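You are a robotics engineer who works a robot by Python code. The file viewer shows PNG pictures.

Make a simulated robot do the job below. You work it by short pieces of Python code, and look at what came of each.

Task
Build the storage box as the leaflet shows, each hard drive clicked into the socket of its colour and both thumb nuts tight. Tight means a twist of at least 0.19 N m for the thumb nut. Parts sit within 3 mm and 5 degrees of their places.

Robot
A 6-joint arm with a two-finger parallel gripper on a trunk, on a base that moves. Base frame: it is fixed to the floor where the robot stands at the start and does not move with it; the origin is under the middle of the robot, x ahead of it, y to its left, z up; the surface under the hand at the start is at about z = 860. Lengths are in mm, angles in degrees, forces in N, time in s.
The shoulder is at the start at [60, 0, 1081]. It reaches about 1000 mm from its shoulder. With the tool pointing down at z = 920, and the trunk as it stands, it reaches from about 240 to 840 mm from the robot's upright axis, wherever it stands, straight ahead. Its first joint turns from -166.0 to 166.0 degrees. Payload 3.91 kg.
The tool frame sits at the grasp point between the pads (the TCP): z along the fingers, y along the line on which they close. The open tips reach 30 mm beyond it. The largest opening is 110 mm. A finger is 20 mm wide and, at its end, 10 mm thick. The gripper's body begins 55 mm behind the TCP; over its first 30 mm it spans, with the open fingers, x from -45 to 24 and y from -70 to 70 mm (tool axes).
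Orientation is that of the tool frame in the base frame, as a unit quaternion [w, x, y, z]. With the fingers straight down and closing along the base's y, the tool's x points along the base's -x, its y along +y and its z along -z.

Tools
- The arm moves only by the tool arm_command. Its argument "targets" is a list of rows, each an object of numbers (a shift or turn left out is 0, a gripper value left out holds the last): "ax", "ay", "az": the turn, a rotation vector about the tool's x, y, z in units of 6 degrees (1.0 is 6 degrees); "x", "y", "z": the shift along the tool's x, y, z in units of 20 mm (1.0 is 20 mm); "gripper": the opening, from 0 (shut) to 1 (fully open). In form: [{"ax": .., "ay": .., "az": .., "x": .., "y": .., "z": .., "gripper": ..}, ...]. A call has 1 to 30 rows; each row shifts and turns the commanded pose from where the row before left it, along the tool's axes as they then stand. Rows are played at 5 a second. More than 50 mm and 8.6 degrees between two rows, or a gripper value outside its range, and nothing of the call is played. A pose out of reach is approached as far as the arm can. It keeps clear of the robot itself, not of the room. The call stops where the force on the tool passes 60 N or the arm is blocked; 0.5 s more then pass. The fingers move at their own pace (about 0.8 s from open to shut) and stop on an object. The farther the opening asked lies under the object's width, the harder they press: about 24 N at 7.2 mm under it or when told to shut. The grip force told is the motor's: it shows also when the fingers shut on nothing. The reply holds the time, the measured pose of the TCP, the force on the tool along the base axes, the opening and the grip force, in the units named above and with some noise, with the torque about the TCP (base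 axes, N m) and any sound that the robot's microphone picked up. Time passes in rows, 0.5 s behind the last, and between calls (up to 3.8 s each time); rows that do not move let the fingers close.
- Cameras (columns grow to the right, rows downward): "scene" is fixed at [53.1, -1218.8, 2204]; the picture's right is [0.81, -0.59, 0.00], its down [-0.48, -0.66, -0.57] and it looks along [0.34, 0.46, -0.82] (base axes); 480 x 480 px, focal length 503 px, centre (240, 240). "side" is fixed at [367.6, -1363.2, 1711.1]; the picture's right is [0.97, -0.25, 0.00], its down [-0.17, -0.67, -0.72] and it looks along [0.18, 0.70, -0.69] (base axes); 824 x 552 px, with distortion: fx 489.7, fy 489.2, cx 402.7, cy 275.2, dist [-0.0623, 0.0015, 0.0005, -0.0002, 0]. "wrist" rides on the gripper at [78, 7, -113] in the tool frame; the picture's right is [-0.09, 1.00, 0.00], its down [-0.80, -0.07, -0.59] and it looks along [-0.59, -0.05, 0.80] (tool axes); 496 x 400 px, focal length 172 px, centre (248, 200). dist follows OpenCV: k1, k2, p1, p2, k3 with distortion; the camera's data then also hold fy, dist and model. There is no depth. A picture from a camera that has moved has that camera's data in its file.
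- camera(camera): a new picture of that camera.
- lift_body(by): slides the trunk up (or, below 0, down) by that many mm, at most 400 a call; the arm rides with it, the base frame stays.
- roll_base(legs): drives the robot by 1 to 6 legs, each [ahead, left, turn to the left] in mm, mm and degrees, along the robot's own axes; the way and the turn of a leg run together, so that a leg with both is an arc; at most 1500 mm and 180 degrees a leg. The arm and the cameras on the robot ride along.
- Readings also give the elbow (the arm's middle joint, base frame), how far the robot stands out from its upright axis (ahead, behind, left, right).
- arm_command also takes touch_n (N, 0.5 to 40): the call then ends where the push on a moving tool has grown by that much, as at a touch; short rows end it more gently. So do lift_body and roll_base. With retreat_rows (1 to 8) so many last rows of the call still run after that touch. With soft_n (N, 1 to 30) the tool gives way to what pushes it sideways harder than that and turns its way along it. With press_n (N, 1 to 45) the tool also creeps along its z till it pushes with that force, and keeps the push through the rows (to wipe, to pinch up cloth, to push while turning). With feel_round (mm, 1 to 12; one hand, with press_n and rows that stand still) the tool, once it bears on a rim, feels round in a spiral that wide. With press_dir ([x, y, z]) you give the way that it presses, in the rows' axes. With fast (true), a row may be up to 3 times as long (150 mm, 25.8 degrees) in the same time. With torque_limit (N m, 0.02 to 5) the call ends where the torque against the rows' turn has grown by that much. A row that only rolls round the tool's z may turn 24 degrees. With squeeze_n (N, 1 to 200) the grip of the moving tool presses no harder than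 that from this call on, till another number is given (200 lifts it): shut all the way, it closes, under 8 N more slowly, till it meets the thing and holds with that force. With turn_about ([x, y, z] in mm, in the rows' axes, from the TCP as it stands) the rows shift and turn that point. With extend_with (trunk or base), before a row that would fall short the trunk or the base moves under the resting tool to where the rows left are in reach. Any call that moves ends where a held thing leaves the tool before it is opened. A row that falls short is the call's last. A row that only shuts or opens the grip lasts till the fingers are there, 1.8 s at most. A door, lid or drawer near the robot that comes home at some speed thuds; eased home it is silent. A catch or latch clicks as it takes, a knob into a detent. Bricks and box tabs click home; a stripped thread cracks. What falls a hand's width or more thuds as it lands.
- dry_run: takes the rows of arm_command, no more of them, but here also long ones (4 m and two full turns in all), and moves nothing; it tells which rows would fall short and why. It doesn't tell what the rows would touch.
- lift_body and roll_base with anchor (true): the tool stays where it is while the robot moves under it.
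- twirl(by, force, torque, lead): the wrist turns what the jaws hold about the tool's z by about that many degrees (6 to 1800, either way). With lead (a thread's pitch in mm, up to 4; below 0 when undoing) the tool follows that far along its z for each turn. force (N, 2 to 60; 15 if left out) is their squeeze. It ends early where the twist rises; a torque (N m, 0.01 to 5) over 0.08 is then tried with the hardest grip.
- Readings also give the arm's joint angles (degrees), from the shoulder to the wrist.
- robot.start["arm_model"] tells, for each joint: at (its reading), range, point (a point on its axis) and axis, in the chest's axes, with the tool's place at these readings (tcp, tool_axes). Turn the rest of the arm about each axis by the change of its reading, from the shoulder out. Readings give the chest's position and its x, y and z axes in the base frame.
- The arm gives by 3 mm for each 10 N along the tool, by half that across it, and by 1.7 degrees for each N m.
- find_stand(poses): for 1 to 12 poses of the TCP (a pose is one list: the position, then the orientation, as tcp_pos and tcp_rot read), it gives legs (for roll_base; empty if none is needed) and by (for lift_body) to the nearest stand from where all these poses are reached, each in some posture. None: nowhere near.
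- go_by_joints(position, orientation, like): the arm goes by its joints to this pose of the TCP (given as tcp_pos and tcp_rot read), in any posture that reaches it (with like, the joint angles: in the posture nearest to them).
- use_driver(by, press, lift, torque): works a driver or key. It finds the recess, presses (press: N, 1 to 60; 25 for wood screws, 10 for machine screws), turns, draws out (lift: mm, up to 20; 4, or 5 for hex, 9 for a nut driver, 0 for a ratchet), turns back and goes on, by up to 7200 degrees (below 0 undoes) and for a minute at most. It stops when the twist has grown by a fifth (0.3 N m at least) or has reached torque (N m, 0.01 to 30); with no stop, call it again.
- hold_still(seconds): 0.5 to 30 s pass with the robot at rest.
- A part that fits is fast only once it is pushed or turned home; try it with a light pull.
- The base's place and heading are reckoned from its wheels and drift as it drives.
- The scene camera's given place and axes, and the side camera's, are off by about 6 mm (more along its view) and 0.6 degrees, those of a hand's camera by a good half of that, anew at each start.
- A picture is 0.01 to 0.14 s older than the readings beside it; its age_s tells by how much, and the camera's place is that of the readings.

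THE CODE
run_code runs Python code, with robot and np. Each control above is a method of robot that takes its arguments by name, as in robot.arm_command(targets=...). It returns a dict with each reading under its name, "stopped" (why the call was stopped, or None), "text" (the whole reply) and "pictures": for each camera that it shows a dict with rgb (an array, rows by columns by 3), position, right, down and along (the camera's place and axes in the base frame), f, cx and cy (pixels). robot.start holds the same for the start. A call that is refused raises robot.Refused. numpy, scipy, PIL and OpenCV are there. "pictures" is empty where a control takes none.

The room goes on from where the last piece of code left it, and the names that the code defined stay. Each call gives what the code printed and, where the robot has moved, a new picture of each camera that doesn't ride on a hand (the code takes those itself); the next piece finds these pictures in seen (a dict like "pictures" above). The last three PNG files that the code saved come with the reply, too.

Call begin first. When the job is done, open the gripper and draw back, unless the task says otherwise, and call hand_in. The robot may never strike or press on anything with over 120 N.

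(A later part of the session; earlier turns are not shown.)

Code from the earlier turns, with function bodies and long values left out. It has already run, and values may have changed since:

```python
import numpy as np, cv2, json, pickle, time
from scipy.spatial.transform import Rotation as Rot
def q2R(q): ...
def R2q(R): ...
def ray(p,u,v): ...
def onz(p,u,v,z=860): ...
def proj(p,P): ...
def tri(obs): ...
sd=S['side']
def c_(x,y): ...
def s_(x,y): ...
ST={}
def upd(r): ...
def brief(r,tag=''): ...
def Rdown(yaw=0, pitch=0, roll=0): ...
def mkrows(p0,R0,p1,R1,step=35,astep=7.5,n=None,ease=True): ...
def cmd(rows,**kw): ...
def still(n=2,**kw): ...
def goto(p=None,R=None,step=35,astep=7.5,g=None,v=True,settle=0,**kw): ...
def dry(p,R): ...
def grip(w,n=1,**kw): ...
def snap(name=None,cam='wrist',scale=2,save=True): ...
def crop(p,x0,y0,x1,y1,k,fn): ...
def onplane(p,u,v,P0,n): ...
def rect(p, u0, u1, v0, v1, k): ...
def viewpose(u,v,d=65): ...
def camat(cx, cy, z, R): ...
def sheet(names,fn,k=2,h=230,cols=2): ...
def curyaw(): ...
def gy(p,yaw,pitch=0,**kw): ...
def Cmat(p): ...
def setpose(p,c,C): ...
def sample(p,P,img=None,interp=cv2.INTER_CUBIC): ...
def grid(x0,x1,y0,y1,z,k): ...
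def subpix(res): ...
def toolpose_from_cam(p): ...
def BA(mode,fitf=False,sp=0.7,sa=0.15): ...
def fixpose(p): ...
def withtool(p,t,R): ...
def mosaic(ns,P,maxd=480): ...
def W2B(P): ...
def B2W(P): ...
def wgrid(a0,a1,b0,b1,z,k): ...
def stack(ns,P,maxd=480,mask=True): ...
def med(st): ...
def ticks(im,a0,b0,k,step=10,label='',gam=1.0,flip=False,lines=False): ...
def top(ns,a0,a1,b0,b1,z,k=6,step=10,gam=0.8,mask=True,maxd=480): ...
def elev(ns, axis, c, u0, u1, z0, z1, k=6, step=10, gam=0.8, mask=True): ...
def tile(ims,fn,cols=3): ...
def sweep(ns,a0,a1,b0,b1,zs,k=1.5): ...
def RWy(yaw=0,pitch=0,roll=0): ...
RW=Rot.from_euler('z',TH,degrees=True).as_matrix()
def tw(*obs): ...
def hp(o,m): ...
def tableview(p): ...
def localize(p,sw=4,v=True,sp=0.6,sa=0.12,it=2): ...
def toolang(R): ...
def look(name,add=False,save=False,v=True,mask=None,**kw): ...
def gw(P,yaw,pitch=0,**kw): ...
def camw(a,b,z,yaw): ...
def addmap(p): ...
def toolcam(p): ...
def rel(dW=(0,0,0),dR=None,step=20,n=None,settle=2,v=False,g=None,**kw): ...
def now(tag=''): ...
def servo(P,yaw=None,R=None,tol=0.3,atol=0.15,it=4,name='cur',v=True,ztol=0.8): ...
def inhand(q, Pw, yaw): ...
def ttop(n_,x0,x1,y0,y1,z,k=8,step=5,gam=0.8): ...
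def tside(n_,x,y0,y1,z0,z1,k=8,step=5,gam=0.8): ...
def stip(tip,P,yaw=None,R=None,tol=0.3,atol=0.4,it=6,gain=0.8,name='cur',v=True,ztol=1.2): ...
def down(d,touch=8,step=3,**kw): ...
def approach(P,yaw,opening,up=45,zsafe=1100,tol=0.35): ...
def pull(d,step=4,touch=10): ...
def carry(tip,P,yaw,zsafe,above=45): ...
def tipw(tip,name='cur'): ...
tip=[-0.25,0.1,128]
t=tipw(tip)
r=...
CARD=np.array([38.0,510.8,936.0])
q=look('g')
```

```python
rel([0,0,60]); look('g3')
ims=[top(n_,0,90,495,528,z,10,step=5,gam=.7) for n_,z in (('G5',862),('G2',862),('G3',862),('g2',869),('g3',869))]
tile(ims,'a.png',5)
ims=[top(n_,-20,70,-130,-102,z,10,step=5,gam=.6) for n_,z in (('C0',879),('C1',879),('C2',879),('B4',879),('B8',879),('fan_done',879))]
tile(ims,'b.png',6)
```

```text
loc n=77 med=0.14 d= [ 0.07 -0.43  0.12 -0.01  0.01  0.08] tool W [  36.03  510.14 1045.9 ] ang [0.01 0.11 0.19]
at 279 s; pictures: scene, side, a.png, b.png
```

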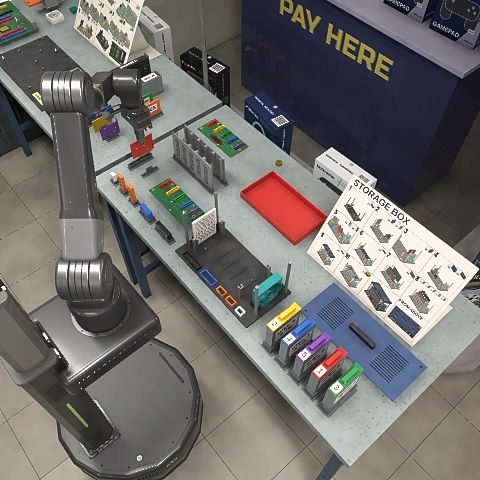

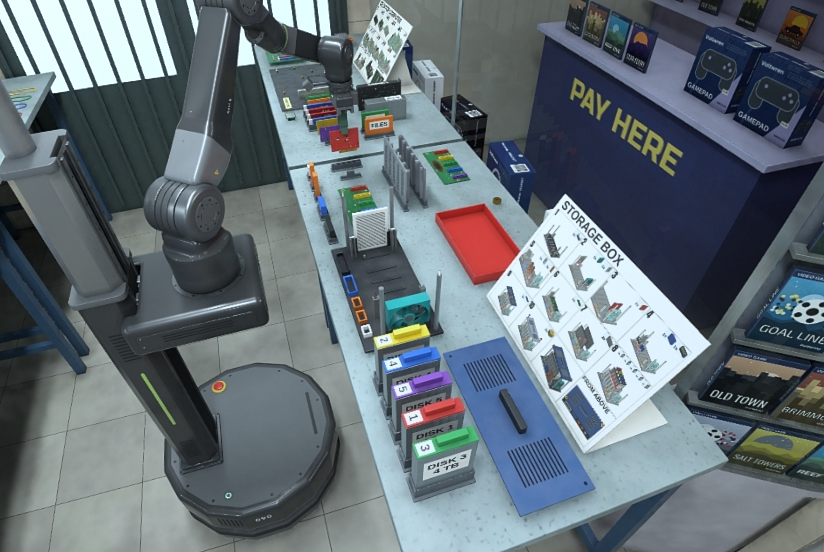

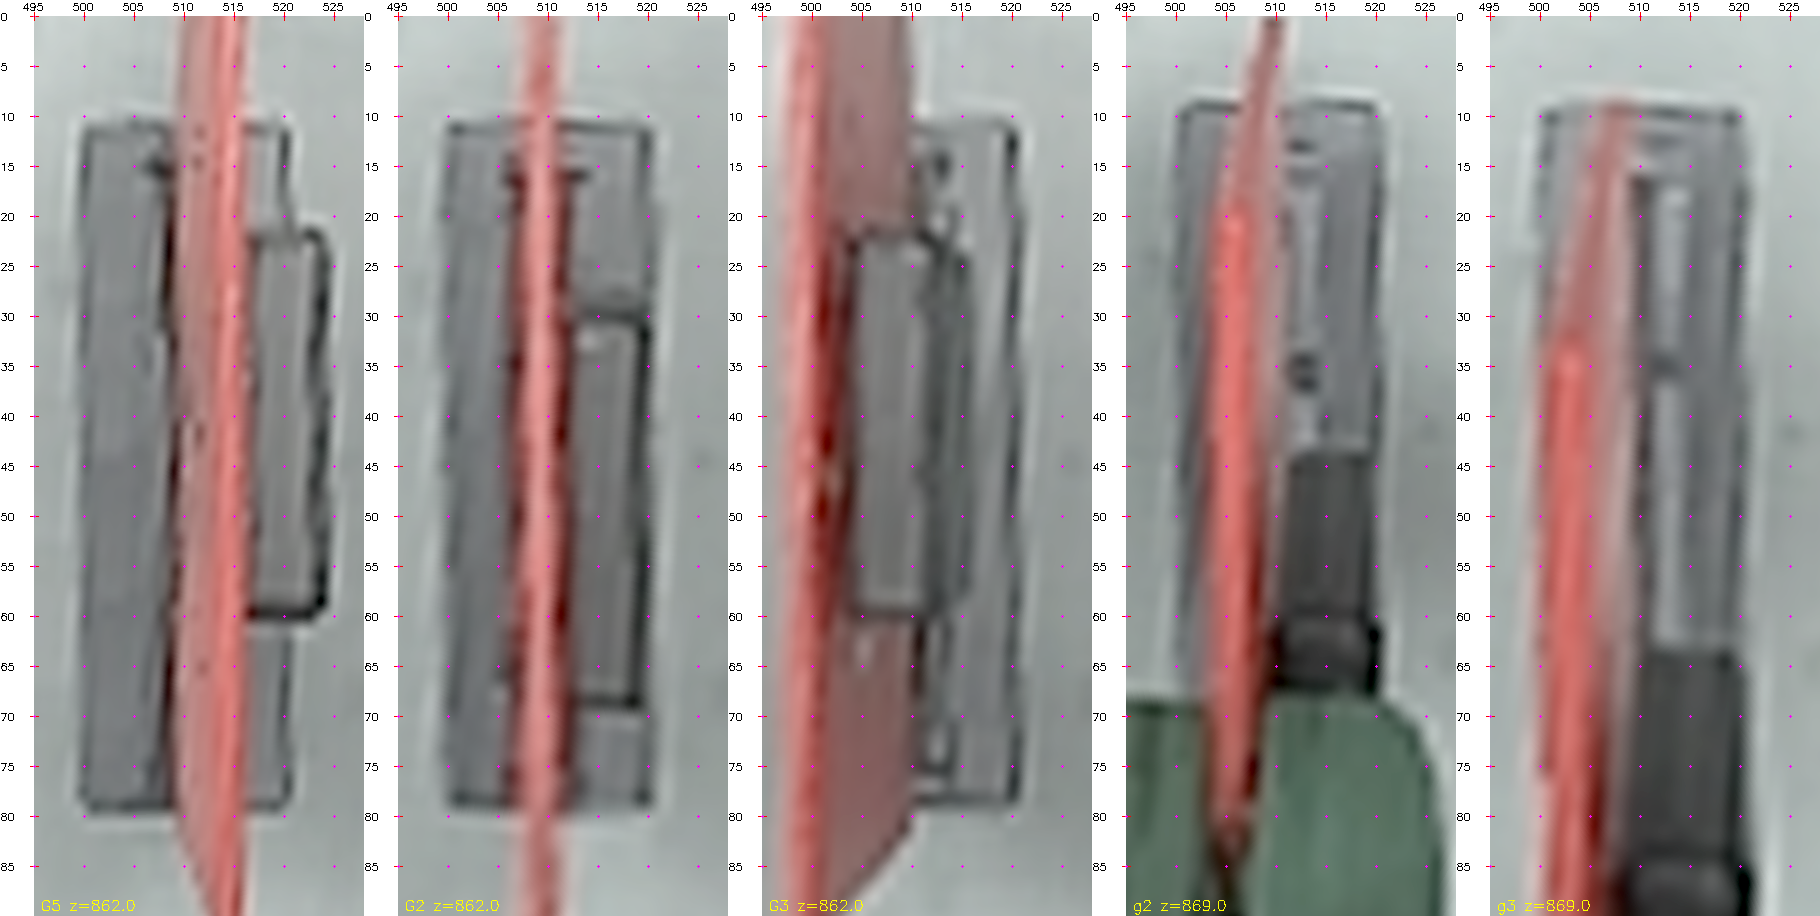

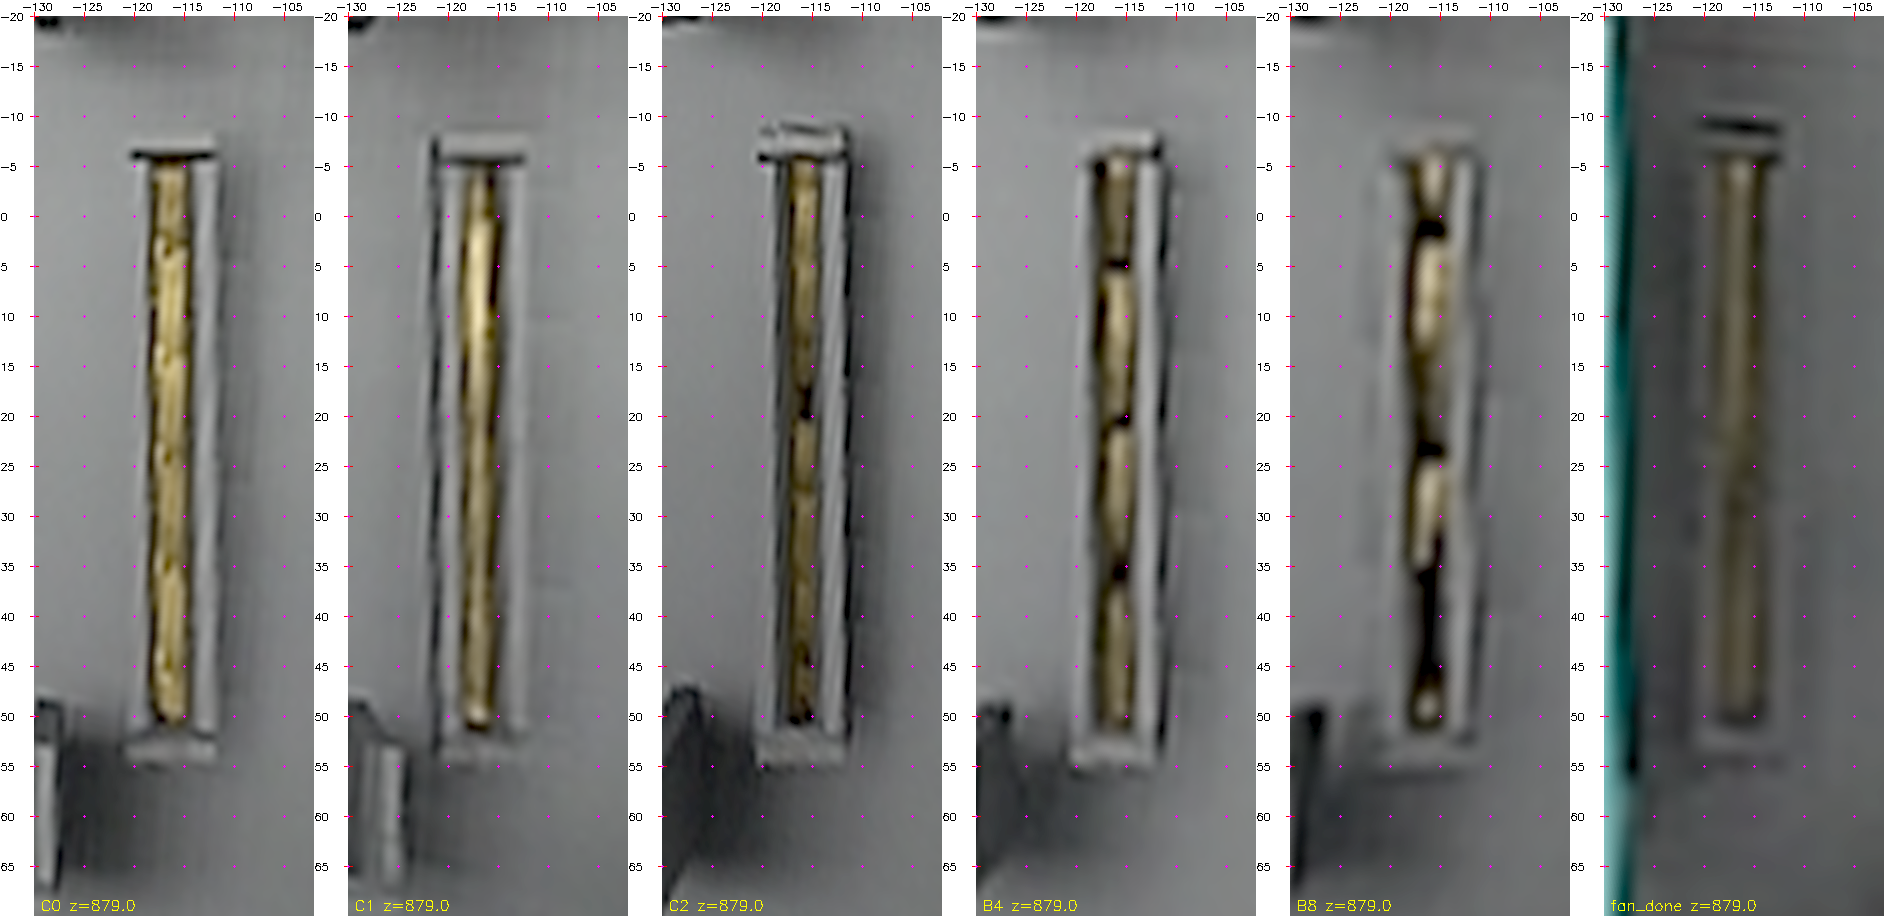

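```python
tip=[-6.75,0.2,94.7]
q=carry(tip,[22.9,-116.3,884],0,1170)
sheet(['cur'],'a.png',3,cols=1)
tile([ttop('cur',-10,60,-25,25,21),ttop('cur',-10,60,-25,25,87)],'b.png',4)
if q is not None:
    r=down(14,touch=4,step=1); tipw(tip)
```

```text
stip n=23 e [-0.61 -0.13  0.99] ea [-0.24 -0.25  0.01]
 stip n=27 e [-0.15  0.81 -0.19] ea [-0.25 -0.21  0.01]
 stip n=26 e [-0.03  0.84 -0.28] ea [-0.24 -0.24  0.01]
 stip n=27 e [ 0.37  0.27 -0.43] ea [-0.24 -0.26 -0.  ]
 stip n=26 e [-0.7  -0.74 -0.26] ea [-0.22 -0.24 -0.  ]
 stip n=25 e [ 0.63 -0.52  0.67] ea [-0.2  -0.16 -0.01]
 stip n=27 e [-0.41 -0.23 -0.28] ea [-0.18 -0.23  0.01]
 stip n=25 e [-0.3  -0.28 -0.1 ] ea [-0.21 -0.23  0.01]
 t 305.2 p [542.8, -663.0, 971.9] yaw 3.9 z [-0.004, 0.004, -1.0] F [-0.4, 0.0, 0.0] T [0.01, -0.02, 0.02] w 1.1 gf 23.9 | joints allow a turn about the tool's z of: [190.0, -150.0] ; stopped in row 10: the force on the tool changed by as much as was asked; the commanded pose now lies on the row's line, as far along as the tool got
down W [  15.82 -116.06  971.9 ] ang [ 0.09 -0.22  0.24] F [-0.4   0.03  0.  ] T [ 0.01 -0.02  0.02] w 1.1 gf 23.9
tip [  23.24 -116.26  877.16] ang [-0.   -0.21  0.19] n 18
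at 305 s; pictures: scene, side, a.png, b.png
```

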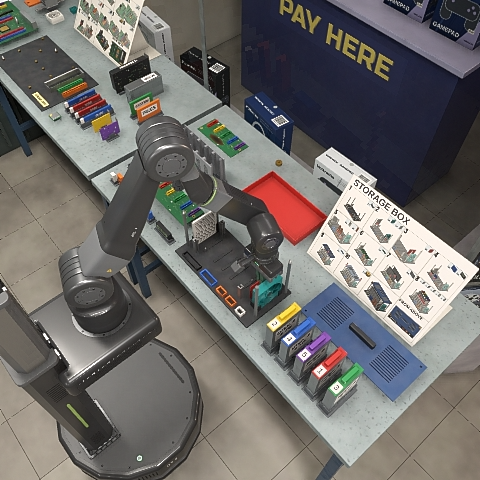

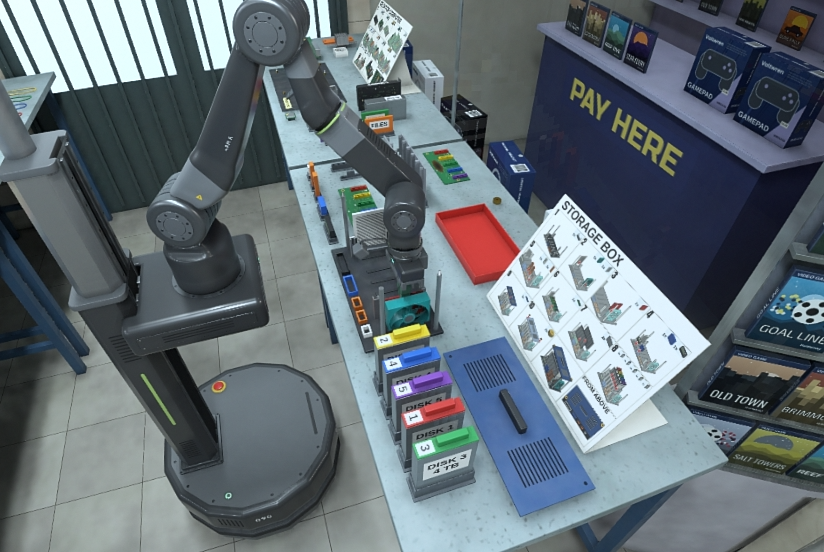

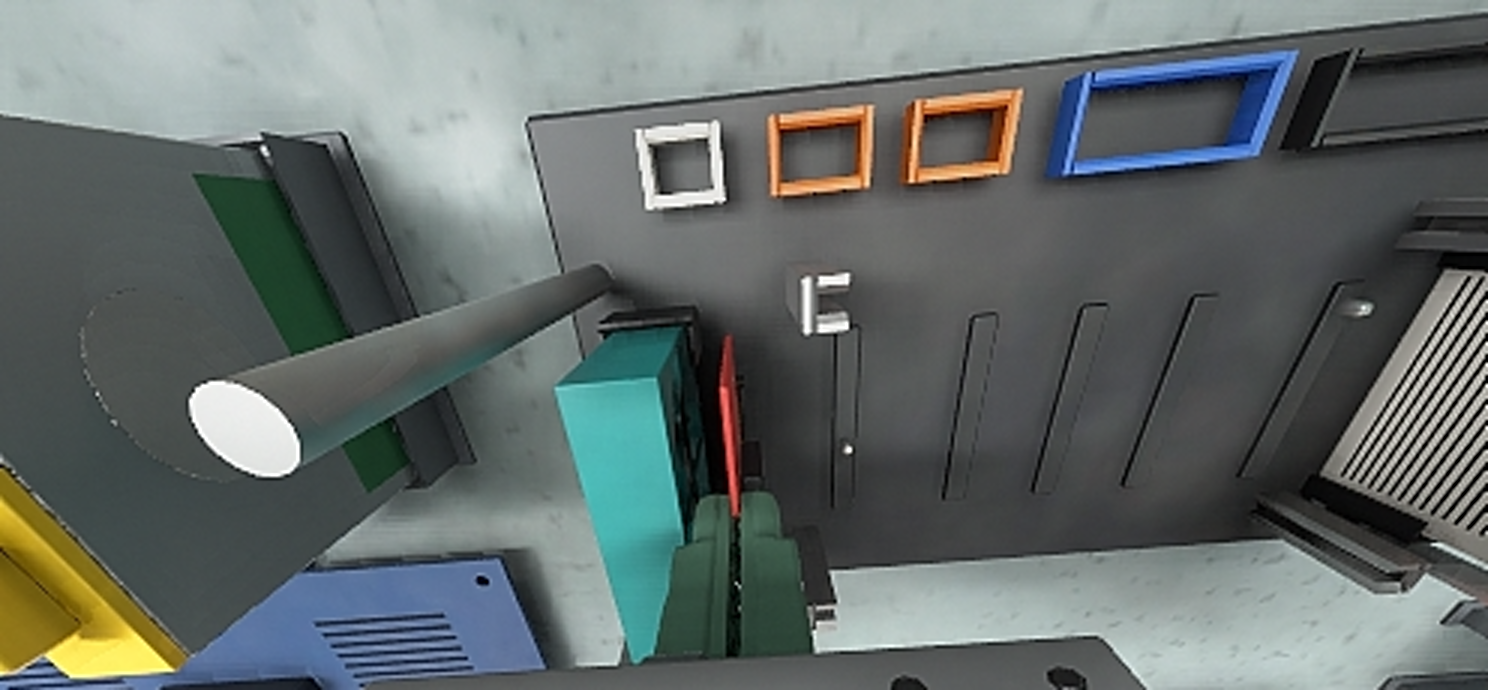

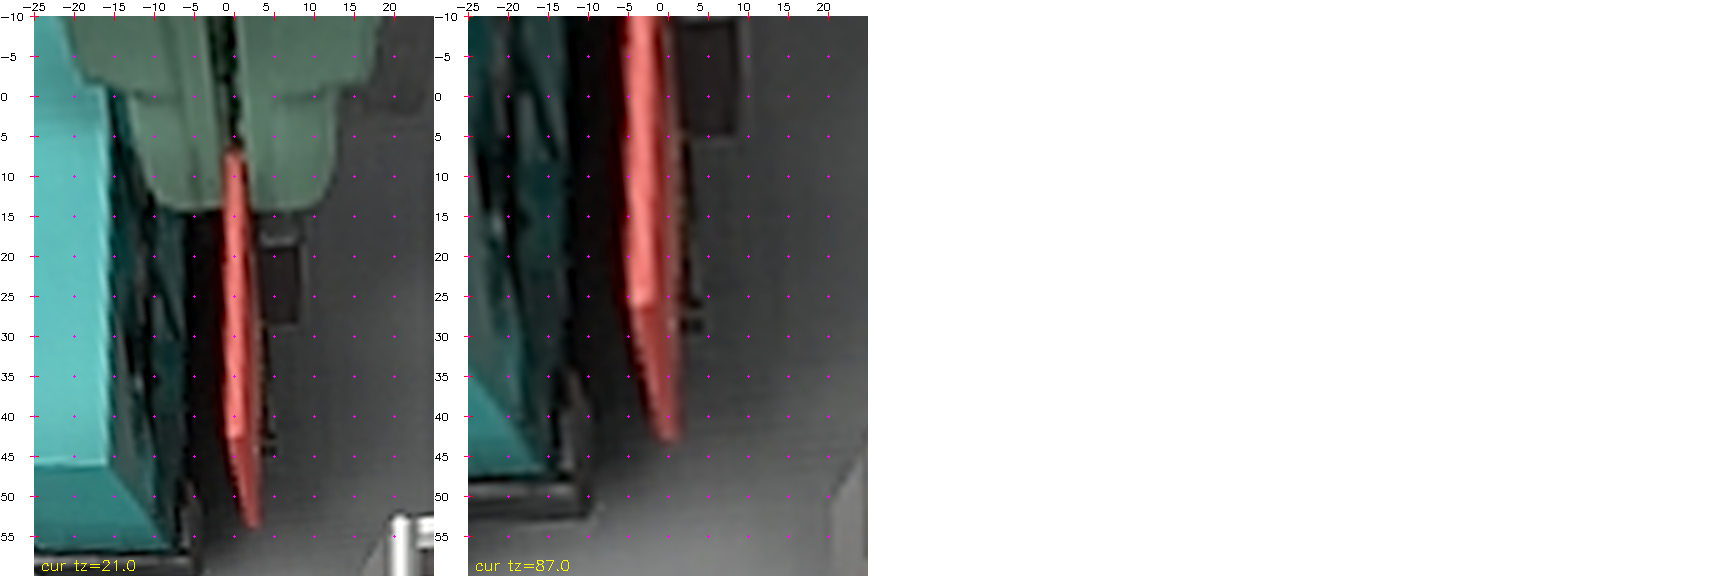

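```python
for f in (6,12):
    r=still(8,press_n=f); brief(r); t=tipw(tip)
tile([ttop('cur',-10,60,-25,25,21),ttop('cur',-10,60,-25,25,87)],'b.png',2)
```

```text
t 307.1 p [542.9, -663.3, 971.1] yaw 3.8 z [0.0, 0.0, -1.0] F [0.8, -0.7, 7.4] T [-0.03, -0.05, 0.0] w 1.1 gf 24.2 | mean force: [0.91, -0.1, 4.54] ; joints allow a turn about the tool's z of: [190.0, -150.0]
tip [  23.17 -116.3   876.74] ang [-0.01  0.01  0.05] n 20
 t 308.9 p [542.6, -664.6, 968.8] yaw 3.8 z [-0.0, 0.002, -1.0] F [-0.4, -0.8, 10.9] T [-0.04, -0.04, 0.04] w 1.1 gf 24.2 | mean force: [0.68, -0.2, 9.56] ; joints allow a turn about the tool's z of: [190.0, -150.0]
tip [  23.18 -116.77  874.75] ang [-0.01  0.02  0.18] n 17
at 309 s; pictures: scene, side, b.png
```

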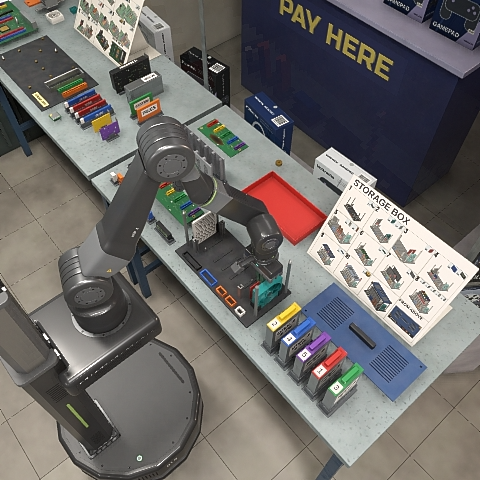

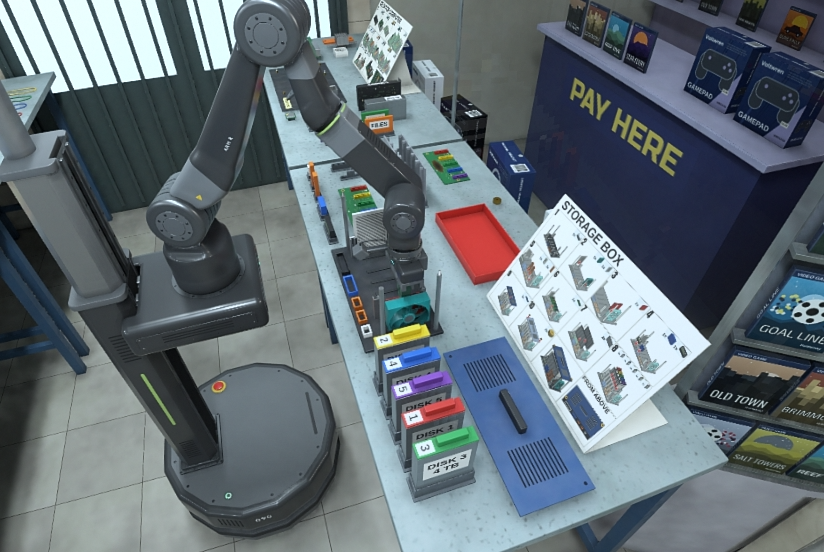

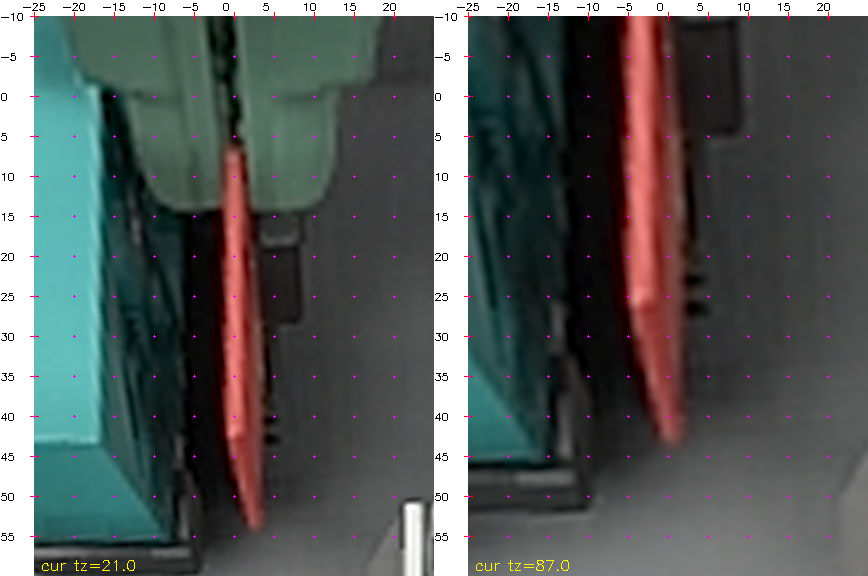

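```python
for f in (16,22):
    r=still(10,press_n=f); brief(r); t=tipw(tip)
tile([ttop('cur',-10,60,-25,25,21),ttop('cur',-10,60,-25,25,87)],'b.png',2)
```

```text
t 311.1 p [543.0, -663.0, 967.0] yaw 3.8 z [0.002, 0.0, -1.0] F [-1.2, -0.7, 15.7] T [0.03, -0.02, 0.0] w 1.1 gf 24.1 | mean force: [-0.69, -0.43, 13.3] ; joints allow a turn about the tool's z of: [190.0, -150.0] ; heard: snap
tip [  23.29 -116.41  871.56] ang [0.03 0.15 0.01] n 17
 t 313.4 p [543.0, -663.3, 966.9] yaw 3.8 z [0.002, 0.0, -1.0] F [-1.9, 0.9, 21.4] T [0.05, -0.04, -0.01] w 1.1 gf 24.2 | mean force: [-2.11, 0.1, 20.62] ; joints allow a turn about the tool's z of: [190.0, -150.0]
tip [  23.27 -116.49  871.54] ang [0.01 0.16 0.04] n 16
at 313 s; pictures: scene, side, b.png
```

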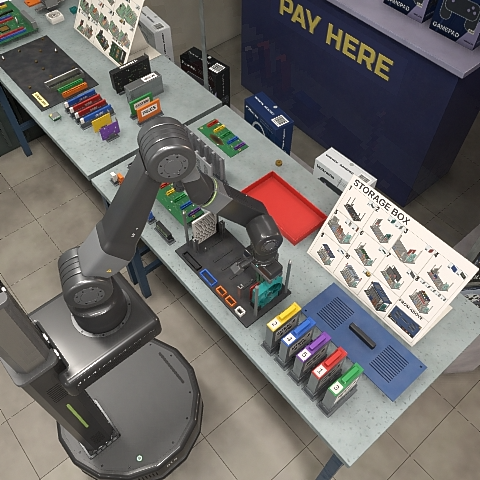

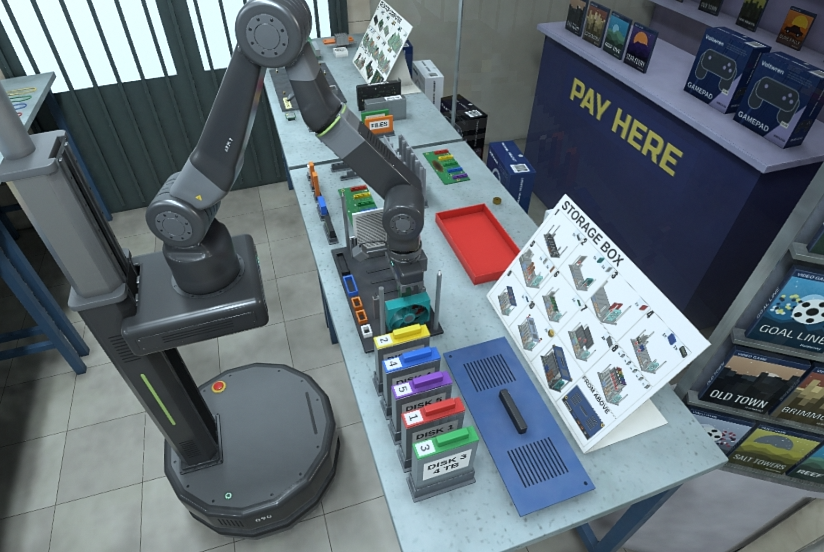

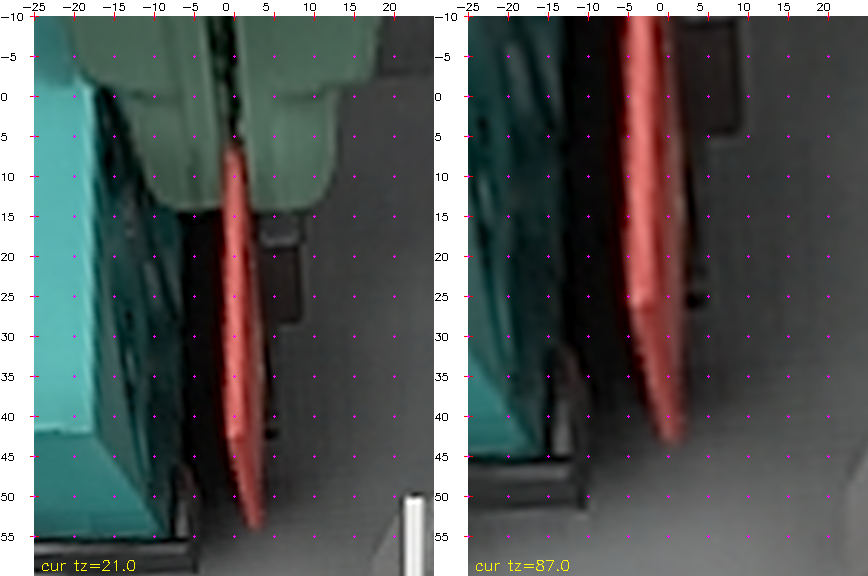

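```python
r=still(6,press_n=1.5); brief(r)
grip(5.5,1); r=rel([0,0,30],n=10,touch_n=5,v=True); rel([0,0,105],g=50); look('card_done')
gw([0,250,1100],0,v=False)
Hn=[]
for i,(P,yaw) in enumerate([([0,245,1030],0),([0,345,1030],0),([0,450,1030],0),([0,540,1030],0),([-100,520,1010],0),([-100,420,1010],0),([-100,300,1010],0),([-75,330,1010],-90),([-75,440,1010],-90)]):
    r=gw(P,yaw,settle=2,v=False); look('H%d'%i,add=True); Hn.append('H%d'%i)
    if r['stopped']: break
sheet(Hn[:8],'a.png')
tile([elev('H6','a',-82,200,400,855,960,4),elev('H5','a',-82,380,580,855,960,4),elev('H4','a',-82,420,620,855,960,4),elev('P4','a',-66,200,400,855,960,4),elev('P3','a',-66,400,600,855,960,4),elev('G1','a',-66,400,600,855,960,4)],'b.png',2)
```

```text
t 314.8 p [543.0, -662.9, 967.0] yaw 3.8 z [-0.0, 0.002, -1.0] F [-1.3, 0.9, 0.9] T [0.0, -0.21, 0.02] w 1.1 gf 23.5 | mean force: [-1.15, 0.23, 4.5] ; joints allow a turn about the tool's z of: [190.0, -150.0]
grip t 315.8 p [542.8, -664.4, 964.5] yaw 3.8 z [-0.004, -0.002, -1.0] F [0.7, -0.5, -0.5] T [-0.02, 0.05, 0.0] w 6.3 gf 0.0 | mean force: [-0.51, 0.73, 0.73] ; joints allow a turn about the tool's z of: [190.0, -150.0]
 t 318.4 p [542.2, -662.5, 996.9] yaw 3.8 z [-0.004, -0.004, -1.0] F [0.0, 0.6, -0.3] T [0.01, 0.04, -0.02] w 6.3 gf 0.0 | mean force: [0.14, -0.04, -0.14] ; joints allow a turn about the tool's z of: [190.0, -150.0]
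loc n=64 med=0.09 d= [ 0.19 -0.32  0.25  0.04 -0.02  0.04] tool W [  15.81 -116.98 1101.48] ang [ 0.01 -0.29 -0.1 ]
loc n=55 med=0.12 d= [ 0.02 -0.47 -0.15 -0.08  0.01  0.07] tool W [  -1.11  242.47 1028.64] ang [-0.06  0.01 -0.02]
loc n=34 med=0.12 d= [ 0.13 -0.21  0.51  0.03  0.    0.07] tool W [   0.75  346.37 1028.48] ang [-0.08  0.02 -0.31]
loc n=43 med=0.08 d= [-0.33  0.5   0.13  0.04  0.02  0.05] tool W [  -0.04  451.54 1031.64] ang [-0.07  0.3  -0.08]
loc n=53 med=0.12 d= [-0.31  0.11  0.    0.01  0.   -0.02] tool W [  -0.81  540.72 1029.51] ang [ 0.37 -0.19  0.13]
loc n=14 med=0.07 d= [-0.02  0.09 -0.21  0.03 -0.    0.06] tool W [ -99.42  521.63 1012.15] ang [-0.18  0.08  0.07]
loc n=17 med=0.10 d= [-0.16 -0.37 -0.37  0.02  0.05  0.01] tool W [-100.41  420.37 1009.85] ang [0.32 0.1  0.18]
loc n=19 med=0.08 d= [-0.15 -0.05  0.88 -0.    0.03  0.07] tool W [ -97.89  299.1  1009.74] ang [-0.19  0.08 -0.31]
loc n=33 med=0.12 d= [ 0.01  0.78  0.11 -0.03 -0.02 -0.05] tool W [ -76.45  330.8  1010.62] ang [-89.78   0.01   0.02]
loc n=19 med=0.07 d= [-0.39  0.36  0.4   0.02  0.01  0.02] tool W [ -73.96  444.22 1009.88] ang [-90.27   0.01  -0.33]
at 341 s; pictures: scene, side, a.png, b.png
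```

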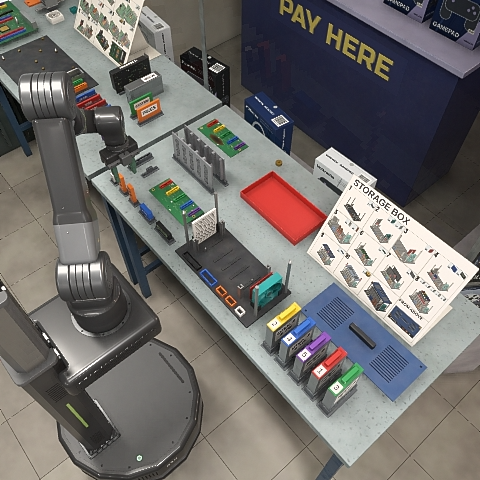

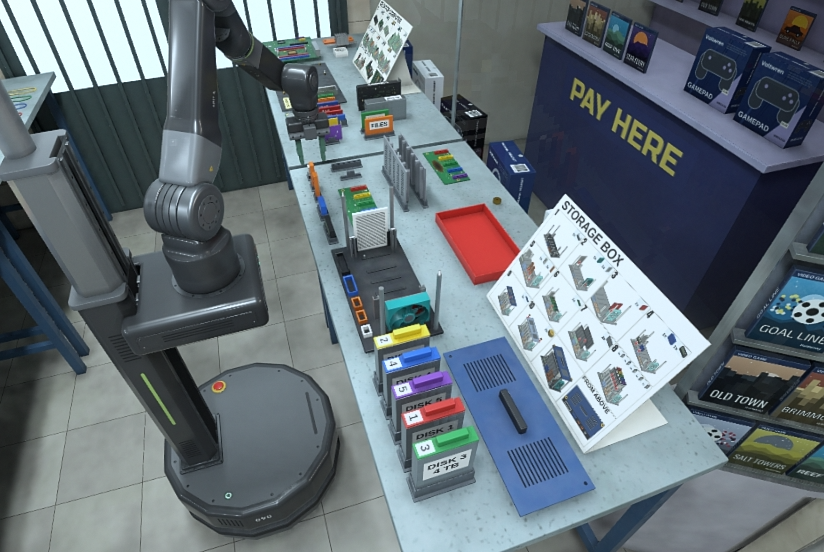

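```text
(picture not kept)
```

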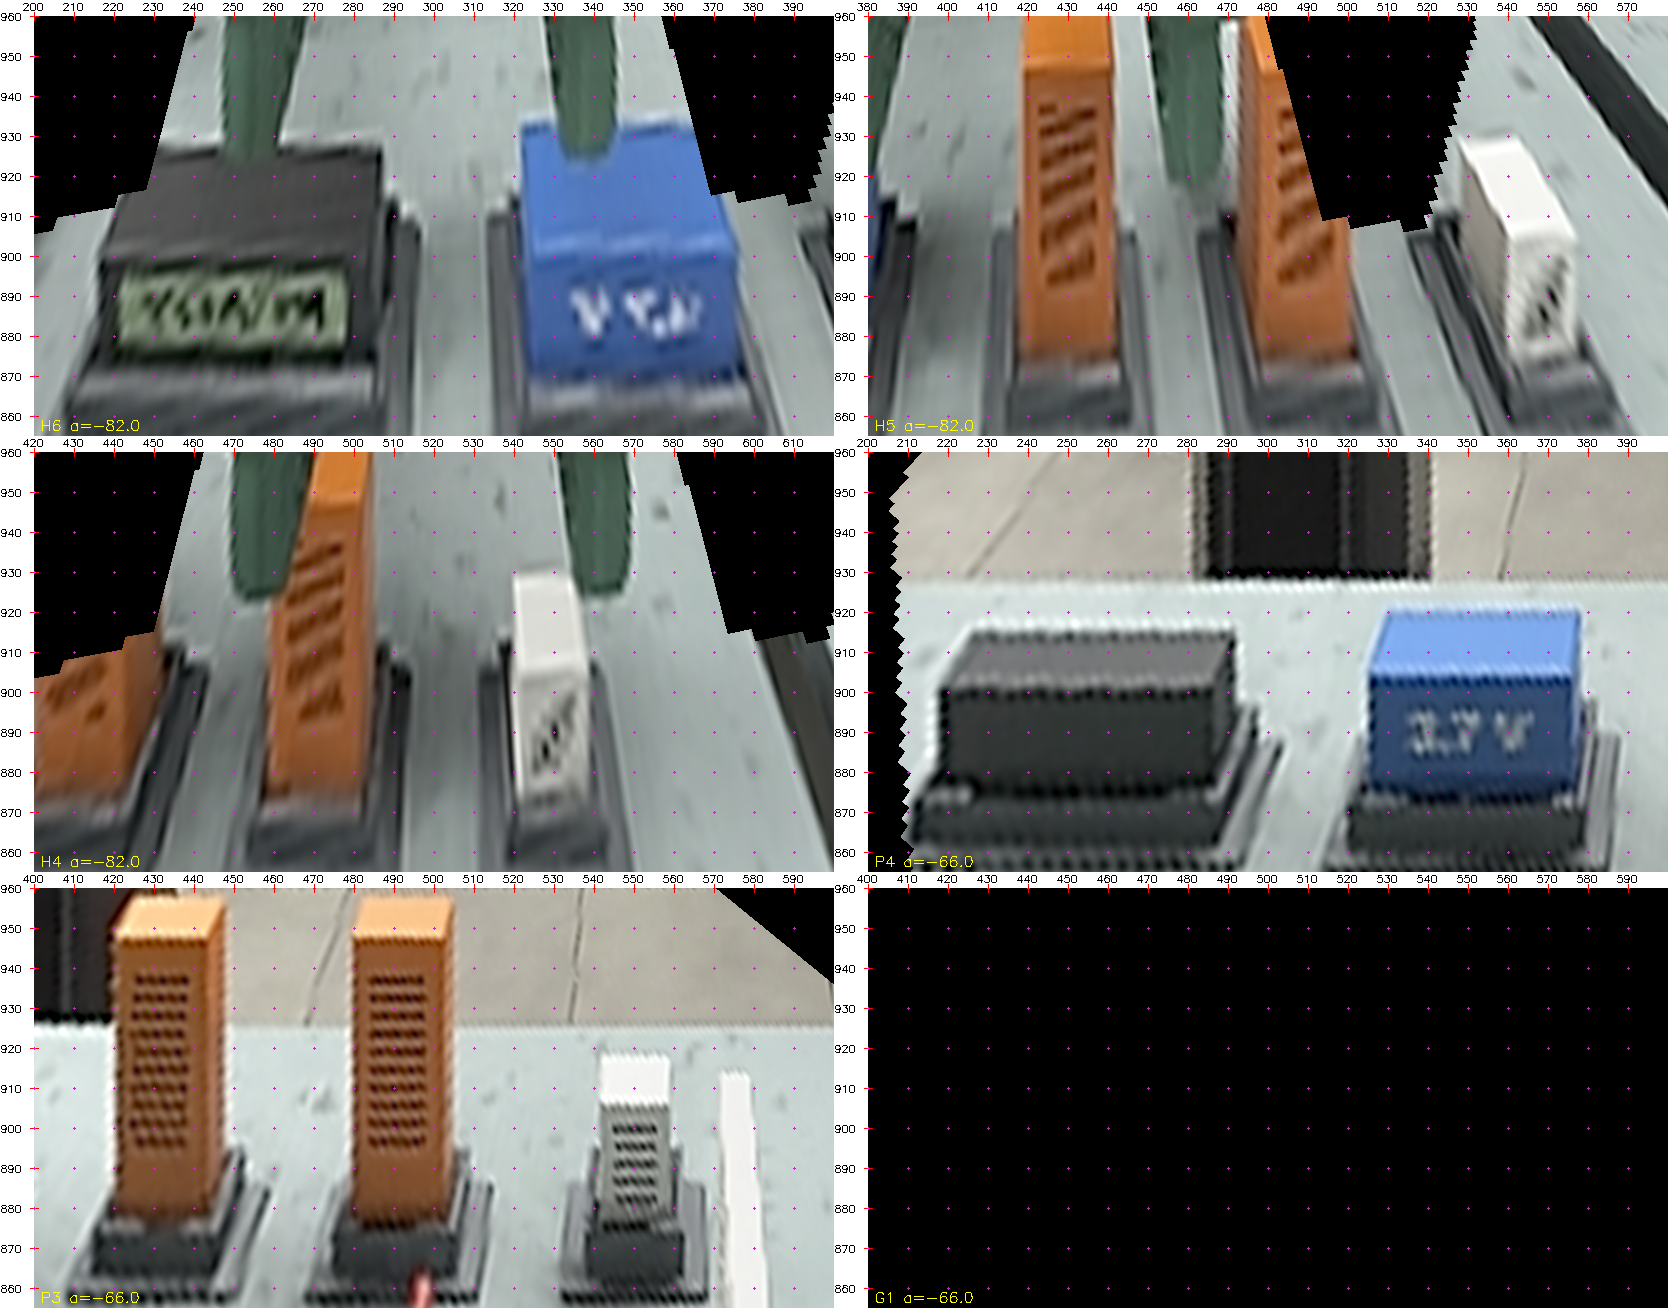

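```python
tile([top('H0',-92,-58,205,305,901,8,step=5,gam=.7),top('H1',-92,-58,205,305,901,8,step=5,gam=.7),
top('H0',-92,-58,300,400,903,8,step=5),top('H1',-92,-58,300,400,903,8,step=5),
top('H2',-92,-58,410,510,947,8,step=5),top('H3',-92,-58,410,510,947,8,step=5),
top('H2',-92,-58,500,600,906,8,step=5),top('H3',-92,-58,500,600,906,8,step=5)],'a.png',2)
sv=['C6','C7','C4','B0','B1','B2','fan_done','fan_done2','fil_done','card_done']
print(sweep(['C6','C7','C4','B0','B1','B2'],-90,-58,-12,56,np.arange(876,890,.5)))
tile([top(['C6','fan_done','card_done','B1','fan_done2'],-92,-56,-150,-15,884,10,step=5),top(['C7','C4','B0'],-92,-56,-15,120,884,10,step=5),top(['C7','B2','fil_done'],-92,-56,30,165,884,10,step=5,gam=.6)],'b.png',1)
```

```text
(883.0, 0.76)
at 341 s; pictures: a.png, b.png
```

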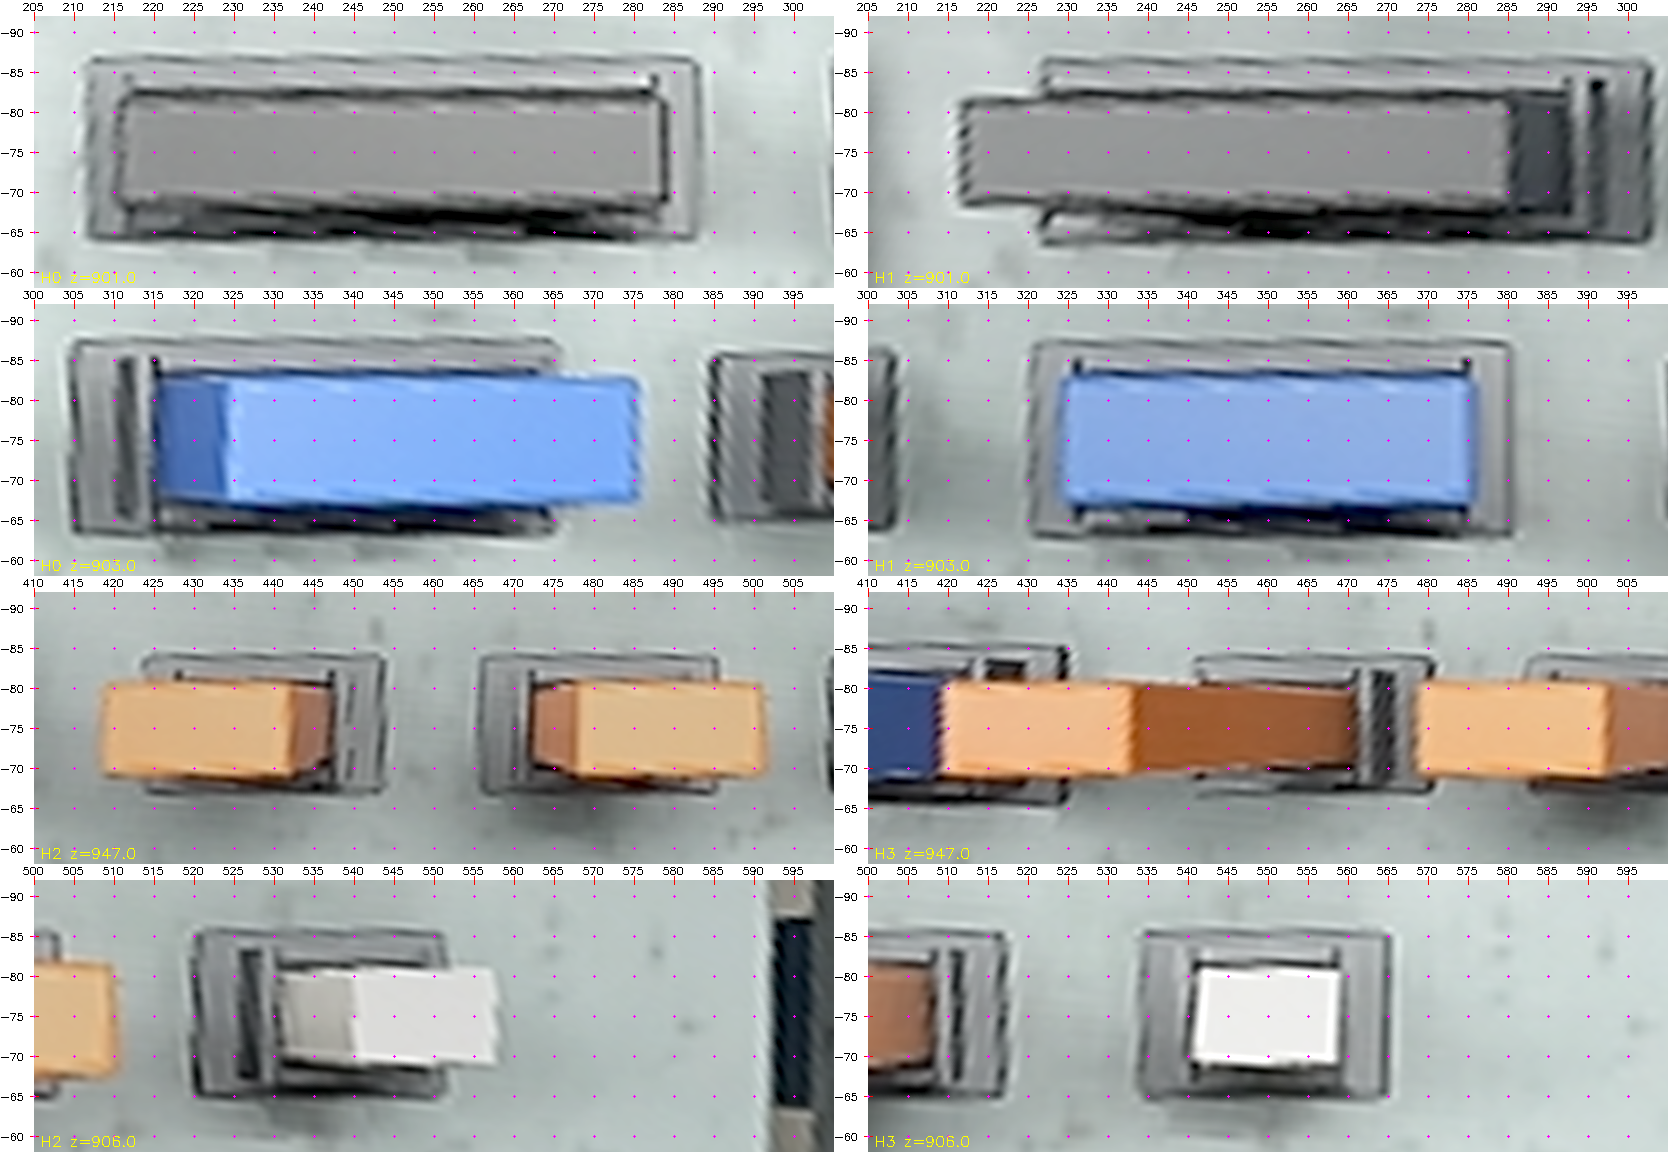

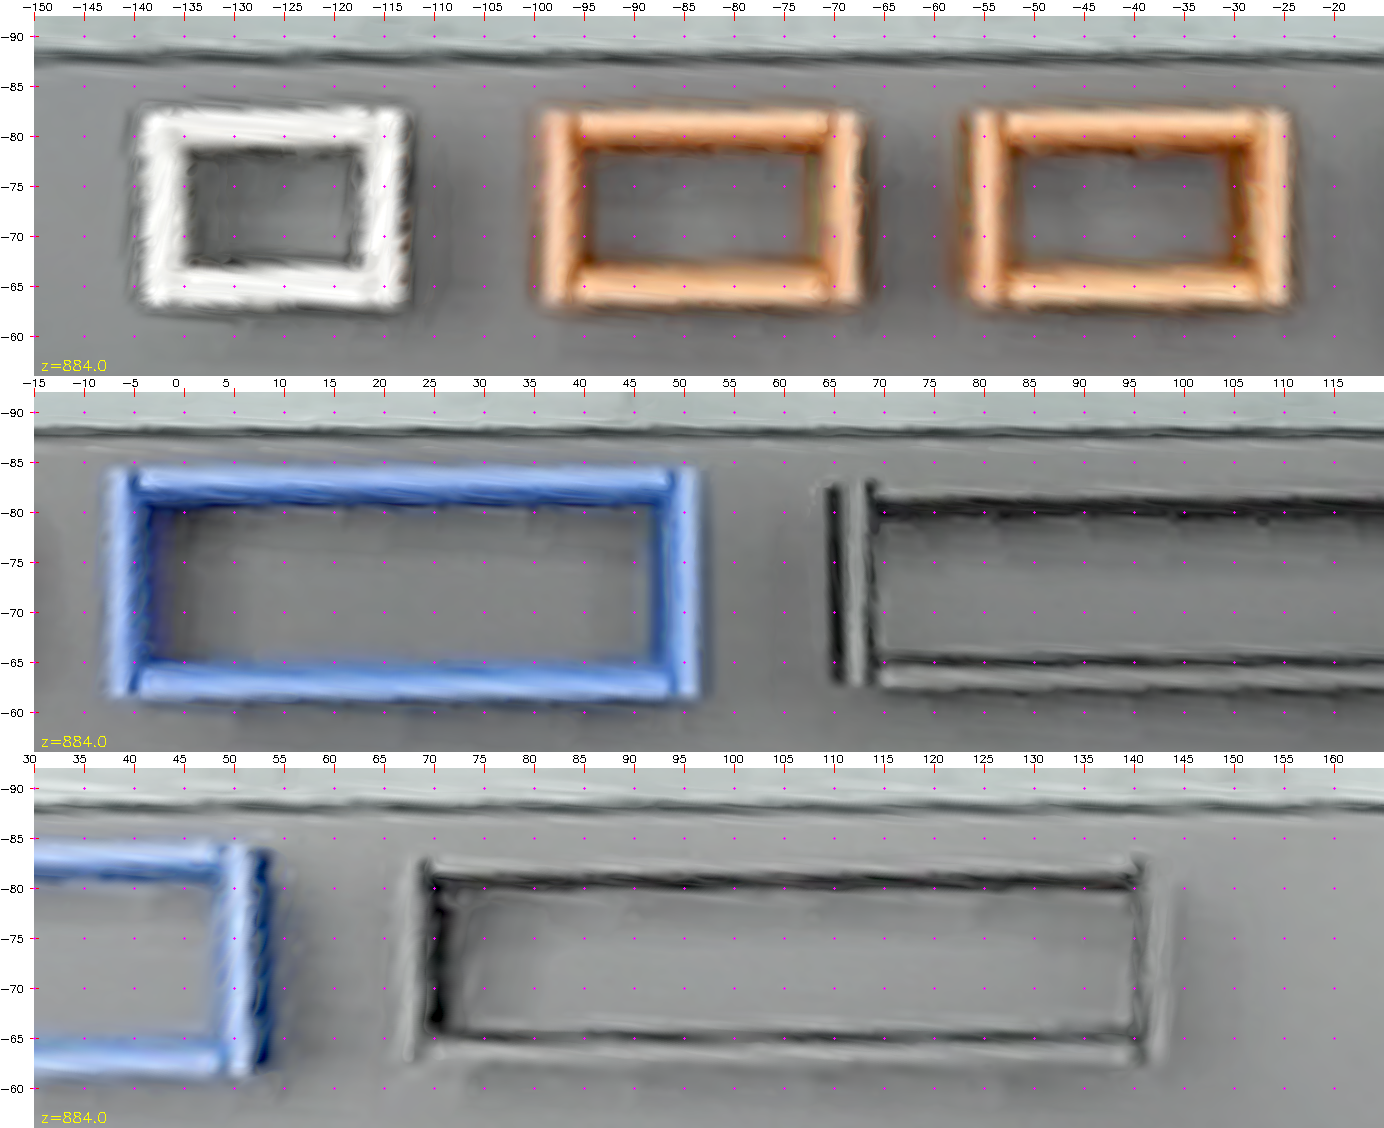

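```python
rel([0,0,240],step=35,settle=0)
gw([-50,0,1280],-45,v=False,g=20)
Pv=np.array([470,-950,1290.])
d=Pv+[0,0,60]-sd['position']; d/=np.linalg.norm(d)
yt=d; zt=np.array([0,0,-1.]); zt-=yt*(zt@yt); zt/=np.linalg.norm(zt); xt=np.cross(yt,zt)
Rv=np.array([xt,yt,zt]).T
gy(Pv,0,v=False)
print(dry(Pv,Rv))
goto(Pv,Rv,settle=2)
ims=[]
def prof(axis):
    p=snap(cam='side'); R=ST['R']; t=ST['p']
    g=grid(-260,60,-130,130,0,3)
    Pt=np.stack([g[...,1],g[...,2],g[...,0]],-1) if axis=='x' else np.stack([g[...,2],g[...,1],g[...,0]],-1)
    return ticks(sample(p,Pt@R.T+t),-260,-130,3,20,axis,0.7)
ims.append(prof('x'))
goto(None,Rv@Rot.from_euler('z',-90,degrees=True).as_matrix(),settle=2)
ims.append(prof('y'))
tile(ims,'a.png',2)
```

```text
every row is in reach
 t 352.7 p [470.2, -951.9, 1289.6] yaw -13.9 z [-0.153, -0.63, -0.762] F [-0.8, 0.4, 0.5] T [0.01, -0.01, -0.02] w 20.3 gf 0.2 | mean force: [0.27, -0.36, -0.03] ; joints allow a turn about the tool's z of: [180.0, -160.0]
 t 356.4 p [469.0, -951.0, 1289.2] yaw 75.9 z [-0.15, -0.626, -0.766] F [0.0, -0.4, -0.9] T [0.0, 0.01, -0.02] w 20.3 gf 0.1 | mean force: [0.13, 0.04, -0.08] ; joints allow a turn about the tool's z of: [270.0, -70.0]
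at 356 s; pictures: scene, side, a.png
```

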